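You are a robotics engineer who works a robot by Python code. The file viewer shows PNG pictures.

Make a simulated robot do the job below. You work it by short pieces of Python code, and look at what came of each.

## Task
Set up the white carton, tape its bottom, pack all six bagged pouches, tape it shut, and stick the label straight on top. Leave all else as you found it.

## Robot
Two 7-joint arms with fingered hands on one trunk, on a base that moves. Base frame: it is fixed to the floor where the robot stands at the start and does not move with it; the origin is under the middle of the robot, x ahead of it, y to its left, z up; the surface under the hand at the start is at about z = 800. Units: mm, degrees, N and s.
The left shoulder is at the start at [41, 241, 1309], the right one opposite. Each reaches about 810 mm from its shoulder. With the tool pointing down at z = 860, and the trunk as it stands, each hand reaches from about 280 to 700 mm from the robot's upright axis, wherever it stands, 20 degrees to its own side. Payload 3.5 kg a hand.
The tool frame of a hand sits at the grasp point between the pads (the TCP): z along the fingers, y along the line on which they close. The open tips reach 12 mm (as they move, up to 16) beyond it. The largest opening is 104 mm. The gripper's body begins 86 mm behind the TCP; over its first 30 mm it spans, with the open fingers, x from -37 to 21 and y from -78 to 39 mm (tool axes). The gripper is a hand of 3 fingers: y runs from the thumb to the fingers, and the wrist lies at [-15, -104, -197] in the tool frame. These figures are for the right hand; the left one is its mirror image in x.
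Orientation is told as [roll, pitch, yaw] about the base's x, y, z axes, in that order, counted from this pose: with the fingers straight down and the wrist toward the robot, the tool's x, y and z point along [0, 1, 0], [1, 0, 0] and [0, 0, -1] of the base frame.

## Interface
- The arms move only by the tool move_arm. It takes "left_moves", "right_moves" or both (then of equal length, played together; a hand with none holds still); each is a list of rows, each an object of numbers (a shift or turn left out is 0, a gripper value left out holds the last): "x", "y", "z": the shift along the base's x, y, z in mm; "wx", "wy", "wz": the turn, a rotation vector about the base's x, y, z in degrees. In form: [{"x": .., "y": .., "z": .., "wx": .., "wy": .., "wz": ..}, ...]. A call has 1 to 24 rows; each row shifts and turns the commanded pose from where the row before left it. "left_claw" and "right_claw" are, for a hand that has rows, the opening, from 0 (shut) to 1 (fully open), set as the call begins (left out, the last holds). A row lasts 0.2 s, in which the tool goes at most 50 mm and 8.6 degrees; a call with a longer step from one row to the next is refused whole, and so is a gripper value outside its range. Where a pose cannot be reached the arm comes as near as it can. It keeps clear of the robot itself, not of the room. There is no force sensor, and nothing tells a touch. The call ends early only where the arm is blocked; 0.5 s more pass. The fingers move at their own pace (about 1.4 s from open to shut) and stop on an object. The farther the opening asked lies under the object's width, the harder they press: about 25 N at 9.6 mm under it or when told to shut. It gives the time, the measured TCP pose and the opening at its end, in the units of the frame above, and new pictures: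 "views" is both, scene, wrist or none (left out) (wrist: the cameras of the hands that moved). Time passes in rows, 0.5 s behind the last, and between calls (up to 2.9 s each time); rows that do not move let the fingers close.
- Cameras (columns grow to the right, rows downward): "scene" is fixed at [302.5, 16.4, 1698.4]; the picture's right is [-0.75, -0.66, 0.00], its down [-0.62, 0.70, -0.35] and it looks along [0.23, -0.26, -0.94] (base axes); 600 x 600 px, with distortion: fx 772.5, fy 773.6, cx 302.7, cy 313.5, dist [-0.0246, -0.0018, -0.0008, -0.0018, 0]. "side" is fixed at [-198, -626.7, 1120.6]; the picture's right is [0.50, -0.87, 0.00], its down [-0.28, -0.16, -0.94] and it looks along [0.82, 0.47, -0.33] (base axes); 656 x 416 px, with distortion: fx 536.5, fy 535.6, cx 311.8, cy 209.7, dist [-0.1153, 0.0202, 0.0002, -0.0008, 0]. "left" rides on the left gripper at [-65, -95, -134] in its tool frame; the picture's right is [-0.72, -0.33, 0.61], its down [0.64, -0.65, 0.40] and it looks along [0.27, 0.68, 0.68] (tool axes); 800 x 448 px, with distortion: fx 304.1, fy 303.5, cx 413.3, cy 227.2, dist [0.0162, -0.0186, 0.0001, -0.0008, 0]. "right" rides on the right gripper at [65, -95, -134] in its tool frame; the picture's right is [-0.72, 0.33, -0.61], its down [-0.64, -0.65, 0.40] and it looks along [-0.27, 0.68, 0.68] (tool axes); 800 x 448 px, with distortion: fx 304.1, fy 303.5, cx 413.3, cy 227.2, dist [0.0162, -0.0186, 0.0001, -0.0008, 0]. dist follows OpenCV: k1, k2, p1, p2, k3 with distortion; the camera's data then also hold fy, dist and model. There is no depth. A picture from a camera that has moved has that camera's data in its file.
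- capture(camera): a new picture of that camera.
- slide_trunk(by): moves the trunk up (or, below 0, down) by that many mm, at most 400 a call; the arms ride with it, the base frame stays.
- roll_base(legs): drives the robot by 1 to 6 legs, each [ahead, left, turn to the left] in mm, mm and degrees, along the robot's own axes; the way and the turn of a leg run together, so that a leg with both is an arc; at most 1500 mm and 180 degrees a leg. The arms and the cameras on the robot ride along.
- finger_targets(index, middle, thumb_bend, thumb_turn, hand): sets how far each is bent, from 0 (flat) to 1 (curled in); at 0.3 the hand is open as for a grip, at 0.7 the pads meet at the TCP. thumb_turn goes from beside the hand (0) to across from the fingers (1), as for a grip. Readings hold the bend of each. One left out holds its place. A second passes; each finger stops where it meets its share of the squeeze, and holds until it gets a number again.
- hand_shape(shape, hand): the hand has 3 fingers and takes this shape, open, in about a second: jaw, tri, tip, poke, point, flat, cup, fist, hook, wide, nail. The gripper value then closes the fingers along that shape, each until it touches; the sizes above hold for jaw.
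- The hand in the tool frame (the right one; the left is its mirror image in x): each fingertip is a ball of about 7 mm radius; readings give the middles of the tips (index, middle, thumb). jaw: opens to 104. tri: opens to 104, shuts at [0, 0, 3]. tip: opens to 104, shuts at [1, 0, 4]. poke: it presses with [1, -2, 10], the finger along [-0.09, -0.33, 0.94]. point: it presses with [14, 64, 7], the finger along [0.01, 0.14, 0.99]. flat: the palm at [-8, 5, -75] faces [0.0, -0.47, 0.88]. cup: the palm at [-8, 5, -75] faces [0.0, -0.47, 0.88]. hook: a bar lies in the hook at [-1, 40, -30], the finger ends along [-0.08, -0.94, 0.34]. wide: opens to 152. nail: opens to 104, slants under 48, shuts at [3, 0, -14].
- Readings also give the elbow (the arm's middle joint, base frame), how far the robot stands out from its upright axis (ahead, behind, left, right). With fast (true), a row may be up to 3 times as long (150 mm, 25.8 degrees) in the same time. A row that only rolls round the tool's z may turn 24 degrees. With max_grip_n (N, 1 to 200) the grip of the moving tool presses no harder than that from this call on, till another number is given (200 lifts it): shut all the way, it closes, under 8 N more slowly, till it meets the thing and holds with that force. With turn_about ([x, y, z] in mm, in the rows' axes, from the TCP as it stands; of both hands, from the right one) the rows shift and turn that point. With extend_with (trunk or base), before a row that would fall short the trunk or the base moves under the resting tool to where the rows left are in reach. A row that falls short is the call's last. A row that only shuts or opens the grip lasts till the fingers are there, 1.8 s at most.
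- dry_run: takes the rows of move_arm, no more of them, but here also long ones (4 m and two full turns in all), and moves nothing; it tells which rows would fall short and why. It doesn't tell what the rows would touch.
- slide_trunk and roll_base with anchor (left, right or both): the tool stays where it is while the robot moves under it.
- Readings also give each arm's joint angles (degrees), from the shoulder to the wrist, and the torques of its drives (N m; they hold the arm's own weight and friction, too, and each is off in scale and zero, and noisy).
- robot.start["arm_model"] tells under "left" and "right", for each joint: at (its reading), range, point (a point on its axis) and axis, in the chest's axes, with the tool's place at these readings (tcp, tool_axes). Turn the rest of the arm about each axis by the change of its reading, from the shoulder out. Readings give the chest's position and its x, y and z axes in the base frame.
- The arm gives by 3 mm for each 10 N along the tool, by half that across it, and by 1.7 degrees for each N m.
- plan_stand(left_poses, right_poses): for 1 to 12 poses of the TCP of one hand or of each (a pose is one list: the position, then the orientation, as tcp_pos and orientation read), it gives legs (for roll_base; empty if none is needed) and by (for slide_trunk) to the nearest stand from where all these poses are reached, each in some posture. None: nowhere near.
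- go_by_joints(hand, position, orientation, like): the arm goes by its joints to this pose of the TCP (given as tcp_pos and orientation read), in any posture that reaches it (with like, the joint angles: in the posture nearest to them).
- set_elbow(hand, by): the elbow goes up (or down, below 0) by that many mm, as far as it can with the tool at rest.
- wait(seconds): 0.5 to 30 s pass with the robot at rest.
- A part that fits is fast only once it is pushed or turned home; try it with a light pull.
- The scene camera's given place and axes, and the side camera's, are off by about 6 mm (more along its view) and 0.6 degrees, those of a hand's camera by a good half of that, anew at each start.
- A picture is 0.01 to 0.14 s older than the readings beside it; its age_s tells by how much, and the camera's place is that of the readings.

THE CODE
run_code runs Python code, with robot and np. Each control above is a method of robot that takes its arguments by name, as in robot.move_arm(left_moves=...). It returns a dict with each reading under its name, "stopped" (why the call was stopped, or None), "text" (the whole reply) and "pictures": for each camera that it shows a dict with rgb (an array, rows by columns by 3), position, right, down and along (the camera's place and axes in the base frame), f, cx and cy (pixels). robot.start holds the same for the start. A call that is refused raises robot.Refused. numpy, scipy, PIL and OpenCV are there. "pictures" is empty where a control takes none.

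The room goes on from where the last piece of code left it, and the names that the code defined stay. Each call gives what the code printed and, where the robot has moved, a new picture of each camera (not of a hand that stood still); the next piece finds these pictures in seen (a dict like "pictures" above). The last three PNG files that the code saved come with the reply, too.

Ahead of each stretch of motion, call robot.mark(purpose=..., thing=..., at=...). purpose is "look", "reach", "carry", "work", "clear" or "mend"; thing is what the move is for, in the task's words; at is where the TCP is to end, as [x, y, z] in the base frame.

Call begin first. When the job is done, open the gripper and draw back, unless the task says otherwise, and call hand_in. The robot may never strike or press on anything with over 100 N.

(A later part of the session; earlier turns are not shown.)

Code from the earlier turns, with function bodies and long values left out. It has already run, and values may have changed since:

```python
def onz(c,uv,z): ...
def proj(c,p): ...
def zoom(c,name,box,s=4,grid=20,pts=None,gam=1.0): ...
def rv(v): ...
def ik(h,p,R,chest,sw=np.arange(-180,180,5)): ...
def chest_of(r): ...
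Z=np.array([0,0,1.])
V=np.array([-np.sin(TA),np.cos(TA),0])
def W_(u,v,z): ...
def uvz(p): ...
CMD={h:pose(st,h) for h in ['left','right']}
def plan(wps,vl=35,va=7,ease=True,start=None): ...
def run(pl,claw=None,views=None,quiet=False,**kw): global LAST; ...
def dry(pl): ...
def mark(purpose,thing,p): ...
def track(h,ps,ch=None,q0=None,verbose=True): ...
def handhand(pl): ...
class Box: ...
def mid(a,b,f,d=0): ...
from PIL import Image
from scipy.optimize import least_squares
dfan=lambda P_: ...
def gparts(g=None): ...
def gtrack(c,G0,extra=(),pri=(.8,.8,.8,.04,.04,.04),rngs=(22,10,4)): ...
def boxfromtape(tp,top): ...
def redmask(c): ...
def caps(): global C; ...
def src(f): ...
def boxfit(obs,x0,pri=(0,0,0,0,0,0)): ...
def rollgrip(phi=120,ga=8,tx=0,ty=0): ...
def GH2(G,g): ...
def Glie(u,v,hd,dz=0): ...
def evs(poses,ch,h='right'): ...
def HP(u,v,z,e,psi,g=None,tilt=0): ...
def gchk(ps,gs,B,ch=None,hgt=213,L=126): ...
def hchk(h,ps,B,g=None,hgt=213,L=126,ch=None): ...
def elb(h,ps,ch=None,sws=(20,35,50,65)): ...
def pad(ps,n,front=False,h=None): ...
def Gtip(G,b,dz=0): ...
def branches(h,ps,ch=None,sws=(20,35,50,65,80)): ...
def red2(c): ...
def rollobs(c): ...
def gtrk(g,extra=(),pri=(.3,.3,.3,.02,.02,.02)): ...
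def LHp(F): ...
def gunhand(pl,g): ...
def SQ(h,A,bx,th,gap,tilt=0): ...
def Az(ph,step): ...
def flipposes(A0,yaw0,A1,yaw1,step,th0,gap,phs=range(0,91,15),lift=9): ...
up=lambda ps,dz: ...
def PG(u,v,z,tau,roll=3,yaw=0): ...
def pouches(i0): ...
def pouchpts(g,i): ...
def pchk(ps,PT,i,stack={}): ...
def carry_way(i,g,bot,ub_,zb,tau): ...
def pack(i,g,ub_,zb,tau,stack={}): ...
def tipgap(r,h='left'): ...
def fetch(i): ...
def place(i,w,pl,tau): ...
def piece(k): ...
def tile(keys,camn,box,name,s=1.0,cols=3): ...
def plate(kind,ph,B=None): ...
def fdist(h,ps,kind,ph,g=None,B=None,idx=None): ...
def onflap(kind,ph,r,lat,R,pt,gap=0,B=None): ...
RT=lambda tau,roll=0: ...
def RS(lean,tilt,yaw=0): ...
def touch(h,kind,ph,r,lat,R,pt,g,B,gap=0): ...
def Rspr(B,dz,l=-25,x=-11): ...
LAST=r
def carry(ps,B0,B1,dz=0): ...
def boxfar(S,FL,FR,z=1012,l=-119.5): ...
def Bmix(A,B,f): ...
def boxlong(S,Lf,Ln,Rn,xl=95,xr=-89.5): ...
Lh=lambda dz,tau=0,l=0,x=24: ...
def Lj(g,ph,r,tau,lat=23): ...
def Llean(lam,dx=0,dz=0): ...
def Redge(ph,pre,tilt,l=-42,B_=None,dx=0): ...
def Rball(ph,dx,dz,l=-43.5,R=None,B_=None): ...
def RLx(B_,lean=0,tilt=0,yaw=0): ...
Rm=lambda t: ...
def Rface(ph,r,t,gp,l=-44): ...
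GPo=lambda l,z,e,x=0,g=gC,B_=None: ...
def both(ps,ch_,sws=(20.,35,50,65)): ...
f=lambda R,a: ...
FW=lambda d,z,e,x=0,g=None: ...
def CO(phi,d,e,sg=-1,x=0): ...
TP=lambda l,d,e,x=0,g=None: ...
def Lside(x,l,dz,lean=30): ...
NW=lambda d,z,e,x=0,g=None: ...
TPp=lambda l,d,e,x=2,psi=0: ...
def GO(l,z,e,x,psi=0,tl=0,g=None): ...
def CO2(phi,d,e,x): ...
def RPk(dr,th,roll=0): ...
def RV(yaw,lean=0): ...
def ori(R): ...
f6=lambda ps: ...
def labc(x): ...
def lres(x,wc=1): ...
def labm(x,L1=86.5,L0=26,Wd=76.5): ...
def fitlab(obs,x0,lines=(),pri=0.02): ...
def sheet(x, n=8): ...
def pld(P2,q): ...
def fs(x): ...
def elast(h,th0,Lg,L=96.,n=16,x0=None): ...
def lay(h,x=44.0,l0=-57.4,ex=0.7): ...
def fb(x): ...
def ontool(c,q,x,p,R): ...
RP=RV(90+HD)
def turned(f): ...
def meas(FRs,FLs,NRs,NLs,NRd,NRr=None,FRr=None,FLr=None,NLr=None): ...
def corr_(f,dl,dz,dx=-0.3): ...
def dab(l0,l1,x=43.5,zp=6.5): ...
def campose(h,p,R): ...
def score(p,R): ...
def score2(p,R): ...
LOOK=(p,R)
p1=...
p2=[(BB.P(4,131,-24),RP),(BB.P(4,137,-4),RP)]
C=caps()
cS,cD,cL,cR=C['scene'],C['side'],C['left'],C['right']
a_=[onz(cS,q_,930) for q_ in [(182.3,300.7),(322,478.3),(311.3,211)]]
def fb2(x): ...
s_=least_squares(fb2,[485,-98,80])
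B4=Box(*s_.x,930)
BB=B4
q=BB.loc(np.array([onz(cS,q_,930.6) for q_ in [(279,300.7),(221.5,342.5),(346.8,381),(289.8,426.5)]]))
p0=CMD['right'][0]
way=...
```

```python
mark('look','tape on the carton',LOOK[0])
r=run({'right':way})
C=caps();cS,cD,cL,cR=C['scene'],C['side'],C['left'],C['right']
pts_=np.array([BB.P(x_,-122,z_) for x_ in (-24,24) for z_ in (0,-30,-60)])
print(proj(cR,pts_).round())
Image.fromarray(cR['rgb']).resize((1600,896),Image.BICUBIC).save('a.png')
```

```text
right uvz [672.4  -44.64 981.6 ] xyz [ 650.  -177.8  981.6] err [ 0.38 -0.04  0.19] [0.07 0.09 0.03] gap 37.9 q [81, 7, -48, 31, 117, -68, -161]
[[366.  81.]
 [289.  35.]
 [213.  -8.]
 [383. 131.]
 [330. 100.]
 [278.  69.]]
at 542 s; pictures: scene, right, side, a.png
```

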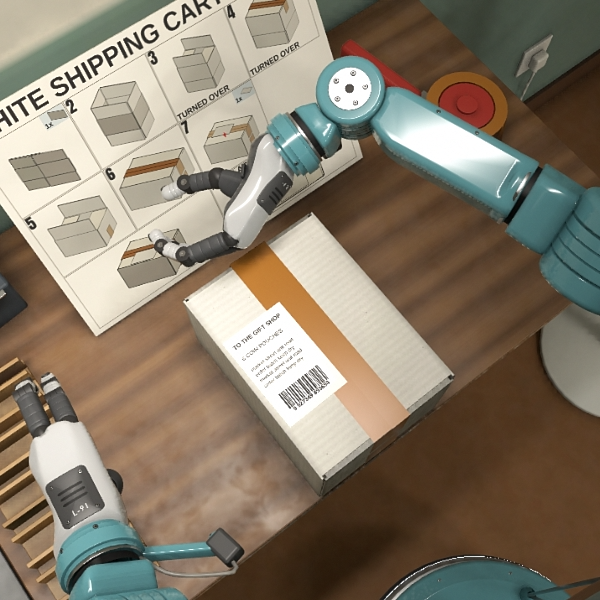

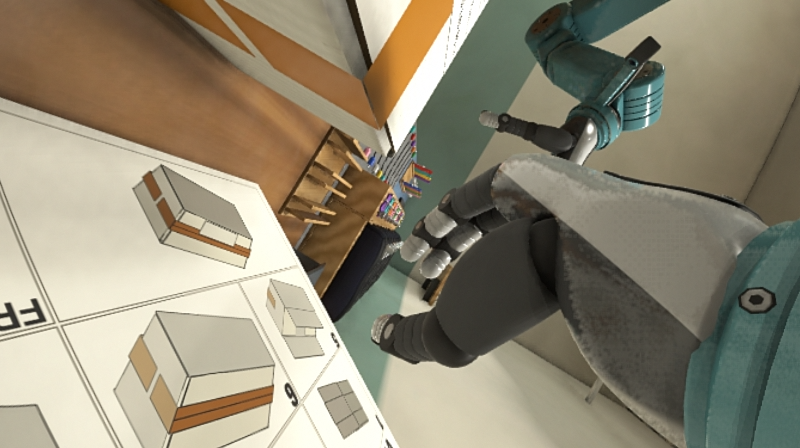

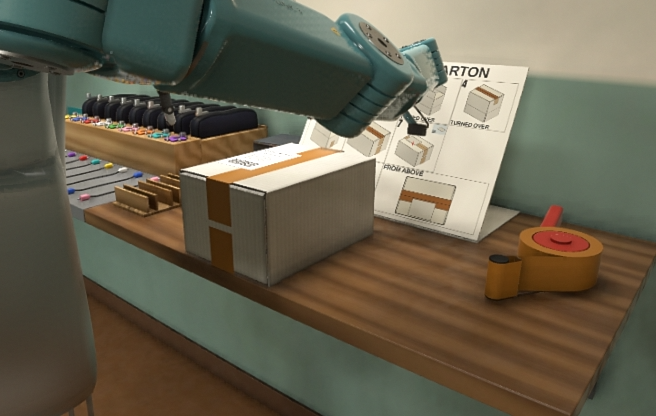

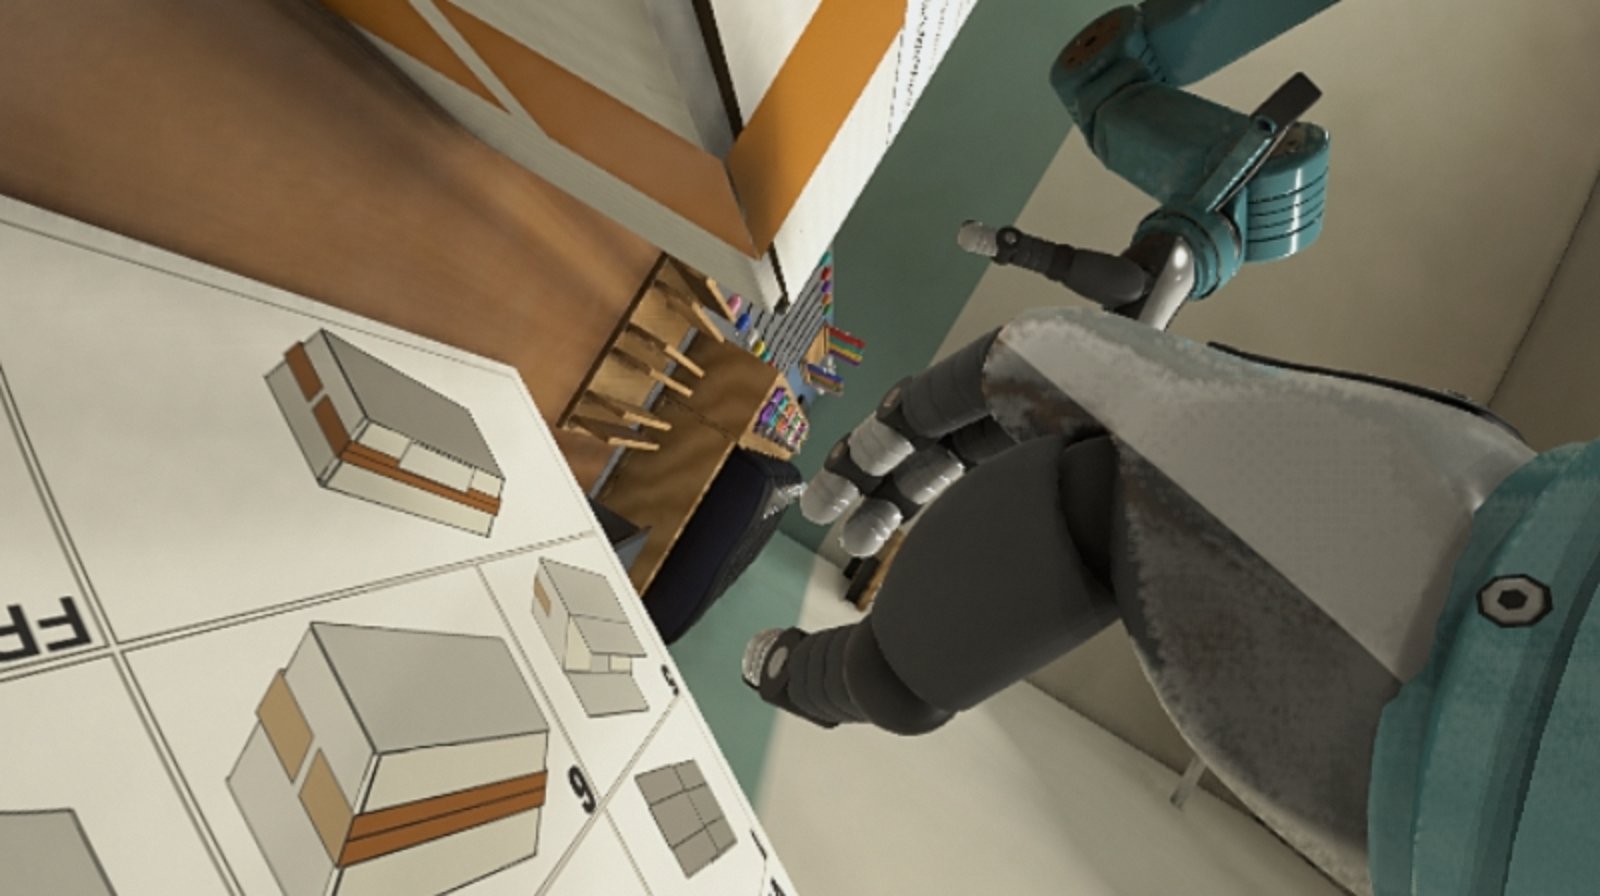

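```python
Re=mid(LOOK,(LOOK[0],RV(80)),0.65)[1]
end=(W_(520,-290,1065),Re)
way=plan({'right':[(W_(625,-105,1025),mid(LOOK,end,0.3)[1]),end]},vl=40,va=8.2)['right']
print(len(way));track('right',way);hchk('right',way,BB,1.2,hgt=129,L=121);dry({'right':way})
```

```text
9
right [(50, 23, 14), (55, 41, 18), (60, 53, 14), (65, 52, 11), (65, 54, 11), (65, 52, 9), (65, 49, 7), (65, 45, 5), (65, 43, 2)] [ 84.  60. -54.  97. 113. -72. -67.]
right box [45, 68, 86, 96, 108, 120, 127, 131, 135] body 326 table 161 board 59
every row is in reach
right fingertips at the last pose, as now bent (base frame): [[448.0, -361.0, 1062.0], [463.0, -362.0, 1069.0], [452.0, -414.0, 1059.0]]
at 544 s; pictures: scene, side
```

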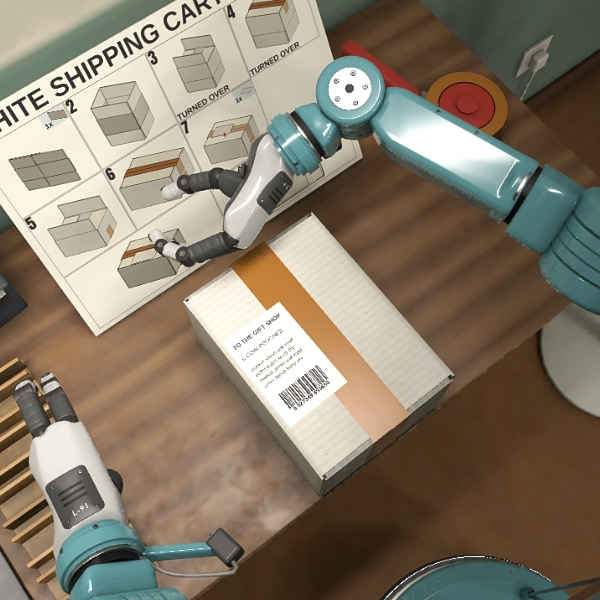

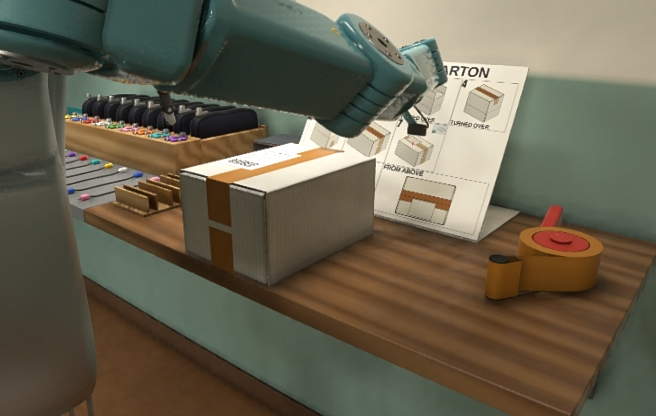

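```python
ch=chest_of(LAST);print(dfan(np.array(LAST['right_elbow'])[None]))
for e_ in (W_(520,-290,1065),W_(540,-250,1060),W_(550,-220,1060)):
    print(uvz(e_).round(),[(int(a),int(dfan(el[None])[0])) for a,q_,m_,el in ik('right',e_,Re,ch,np.arange(35,96,15)) if q_[5]<0])
```

```text
[317.83]
[ 520. -290. 1065.] [(35, 134), (50, 116), (65, 116), (80, 134), (95, 168), (95, 168)]
[ 540. -250. 1060.] [(35, 159), (50, 135), (65, 129), (80, 143), (95, 174), (95, 174)]
[ 550. -220. 1060.] [(35, 180), (50, 154), (65, 145), (80, 156), (95, 183), (95, 183)]
at 544 s; pictures: none, as the robot has not moved
```

```python
end=(W_(545,-245,1065),Re)
way=plan({'right':[(W_(628,-100,1025),mid(LOOK,end,0.3)[1]),end]},vl=40,va=8.2)['right']
hchk('right',way,BB,1.2,hgt=129,L=121)
mark('clear','carton',end[0])
r=run({'right':way},claw={'right':0.75})
C=caps();cS,cD,cL,cR=C['scene'],C['side'],C['left'],C['right']
s0=robot.start['pictures']
Image.fromarray(np.hstack([s0['scene']['rgb'],cS['rgb']])).save('a.png')
Image.fromarray(np.vstack([s0['side']['rgb'],cD['rgb']])).resize((984,1248),Image.BICUBIC).save('b.png')
zoom(cD,'c.png',(170,130,390,295),6,0,gam=1.3)
```

```text
right box [44, 67, 84, 98, 103, 118, 126, 130, 131] body 332 table 161 board 58
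right uvz [ 544.88 -243.46 1067.5 ] xyz [ 485.4 -347.2 1067.5] err [0.19 1.54 2.5 ] [ 0.15  0.01 -0.02] gap 112.8 q [90, 52, -60, 92, 110, -69, -65]
at 548 s; pictures: scene, right, side, a.png, b.png, c.png
```

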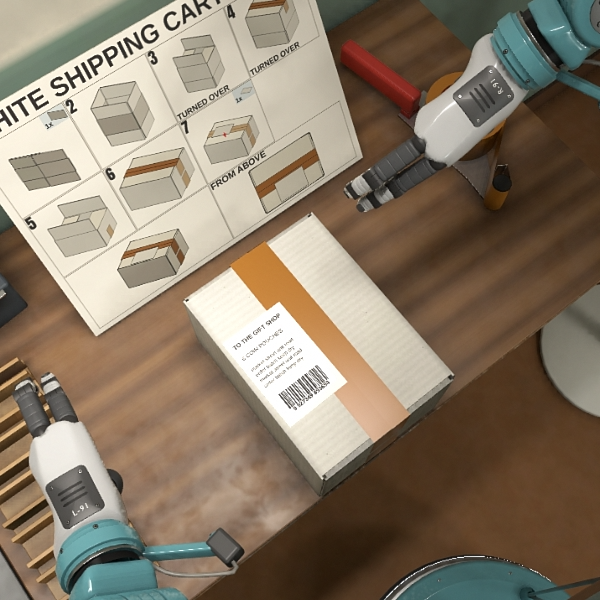

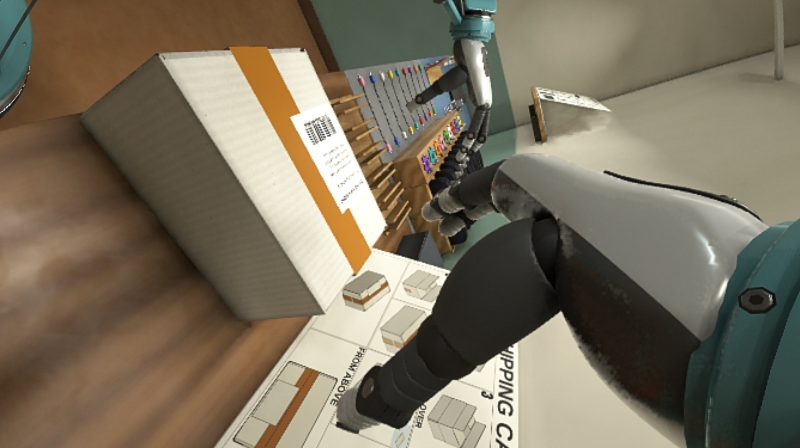

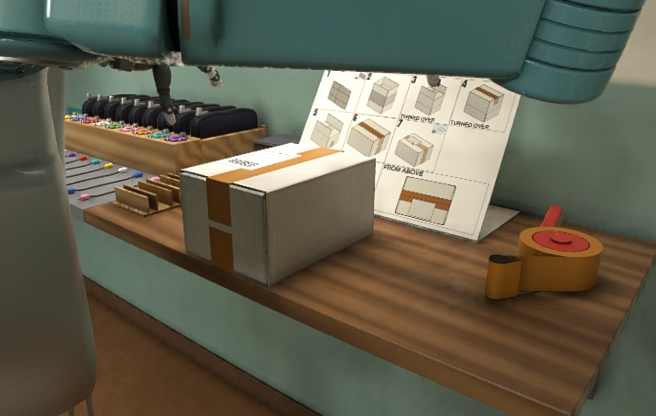

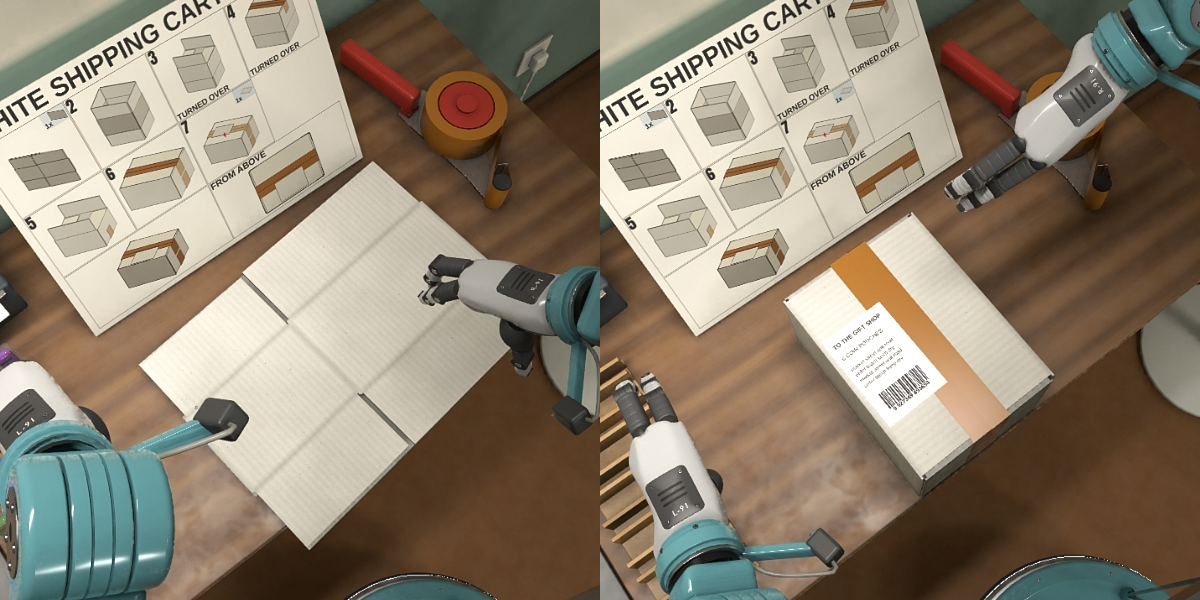

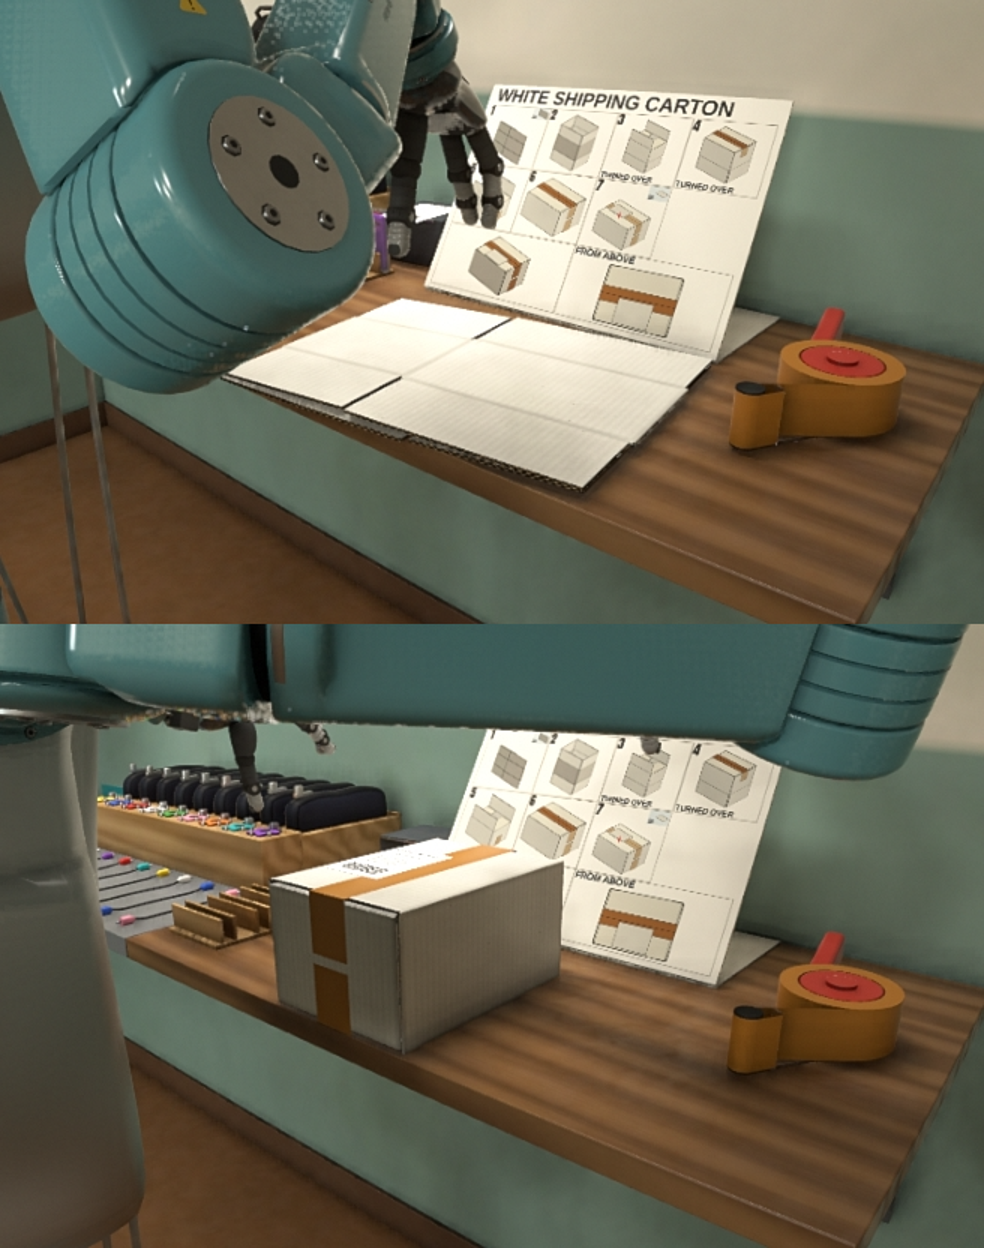

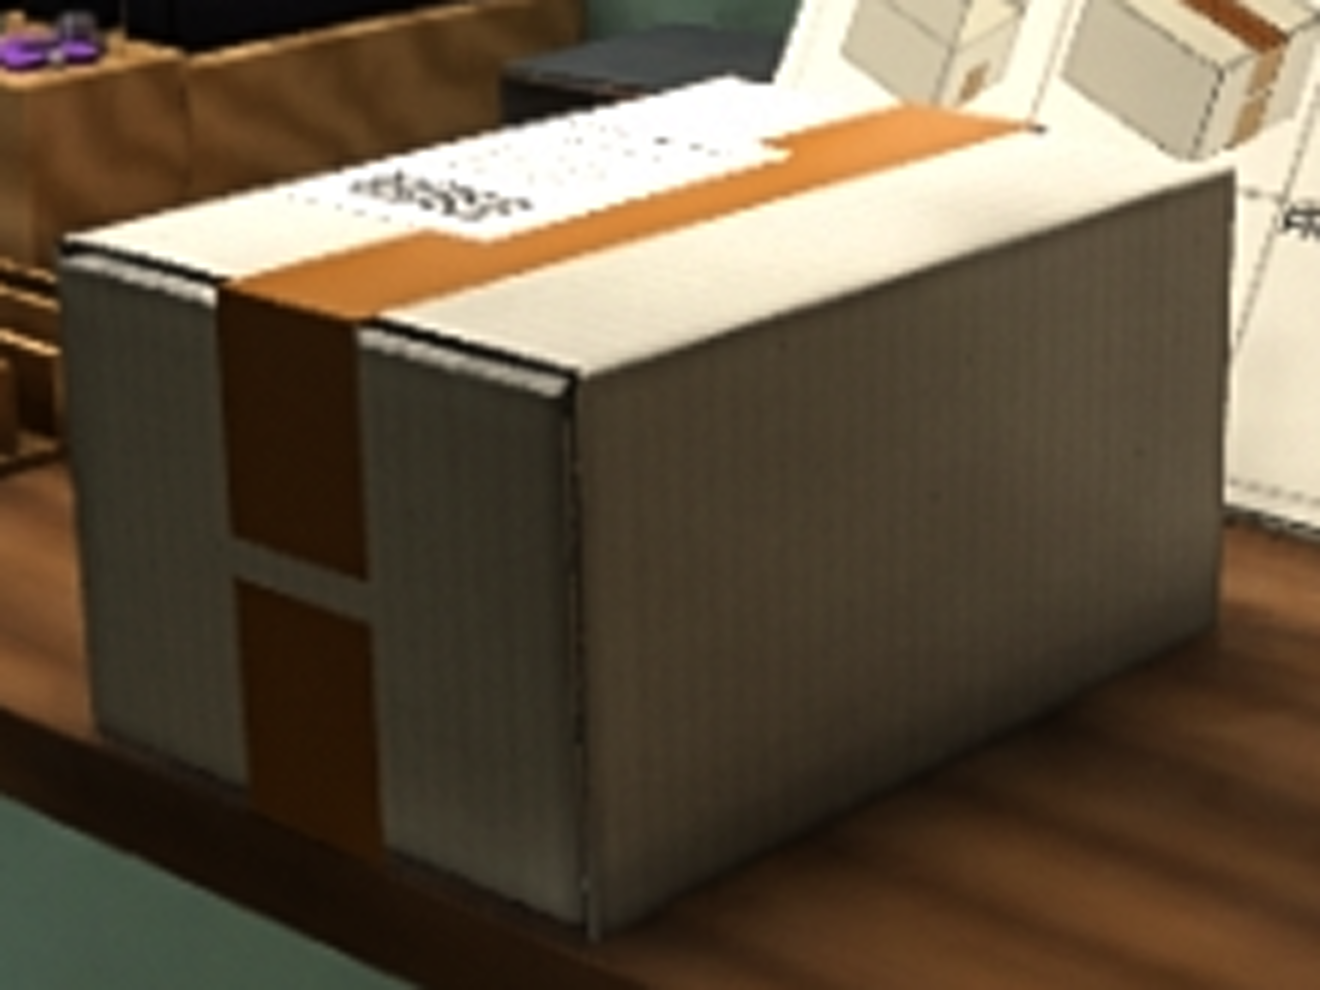

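Request:
hand_in()

```text
Handed in.
```

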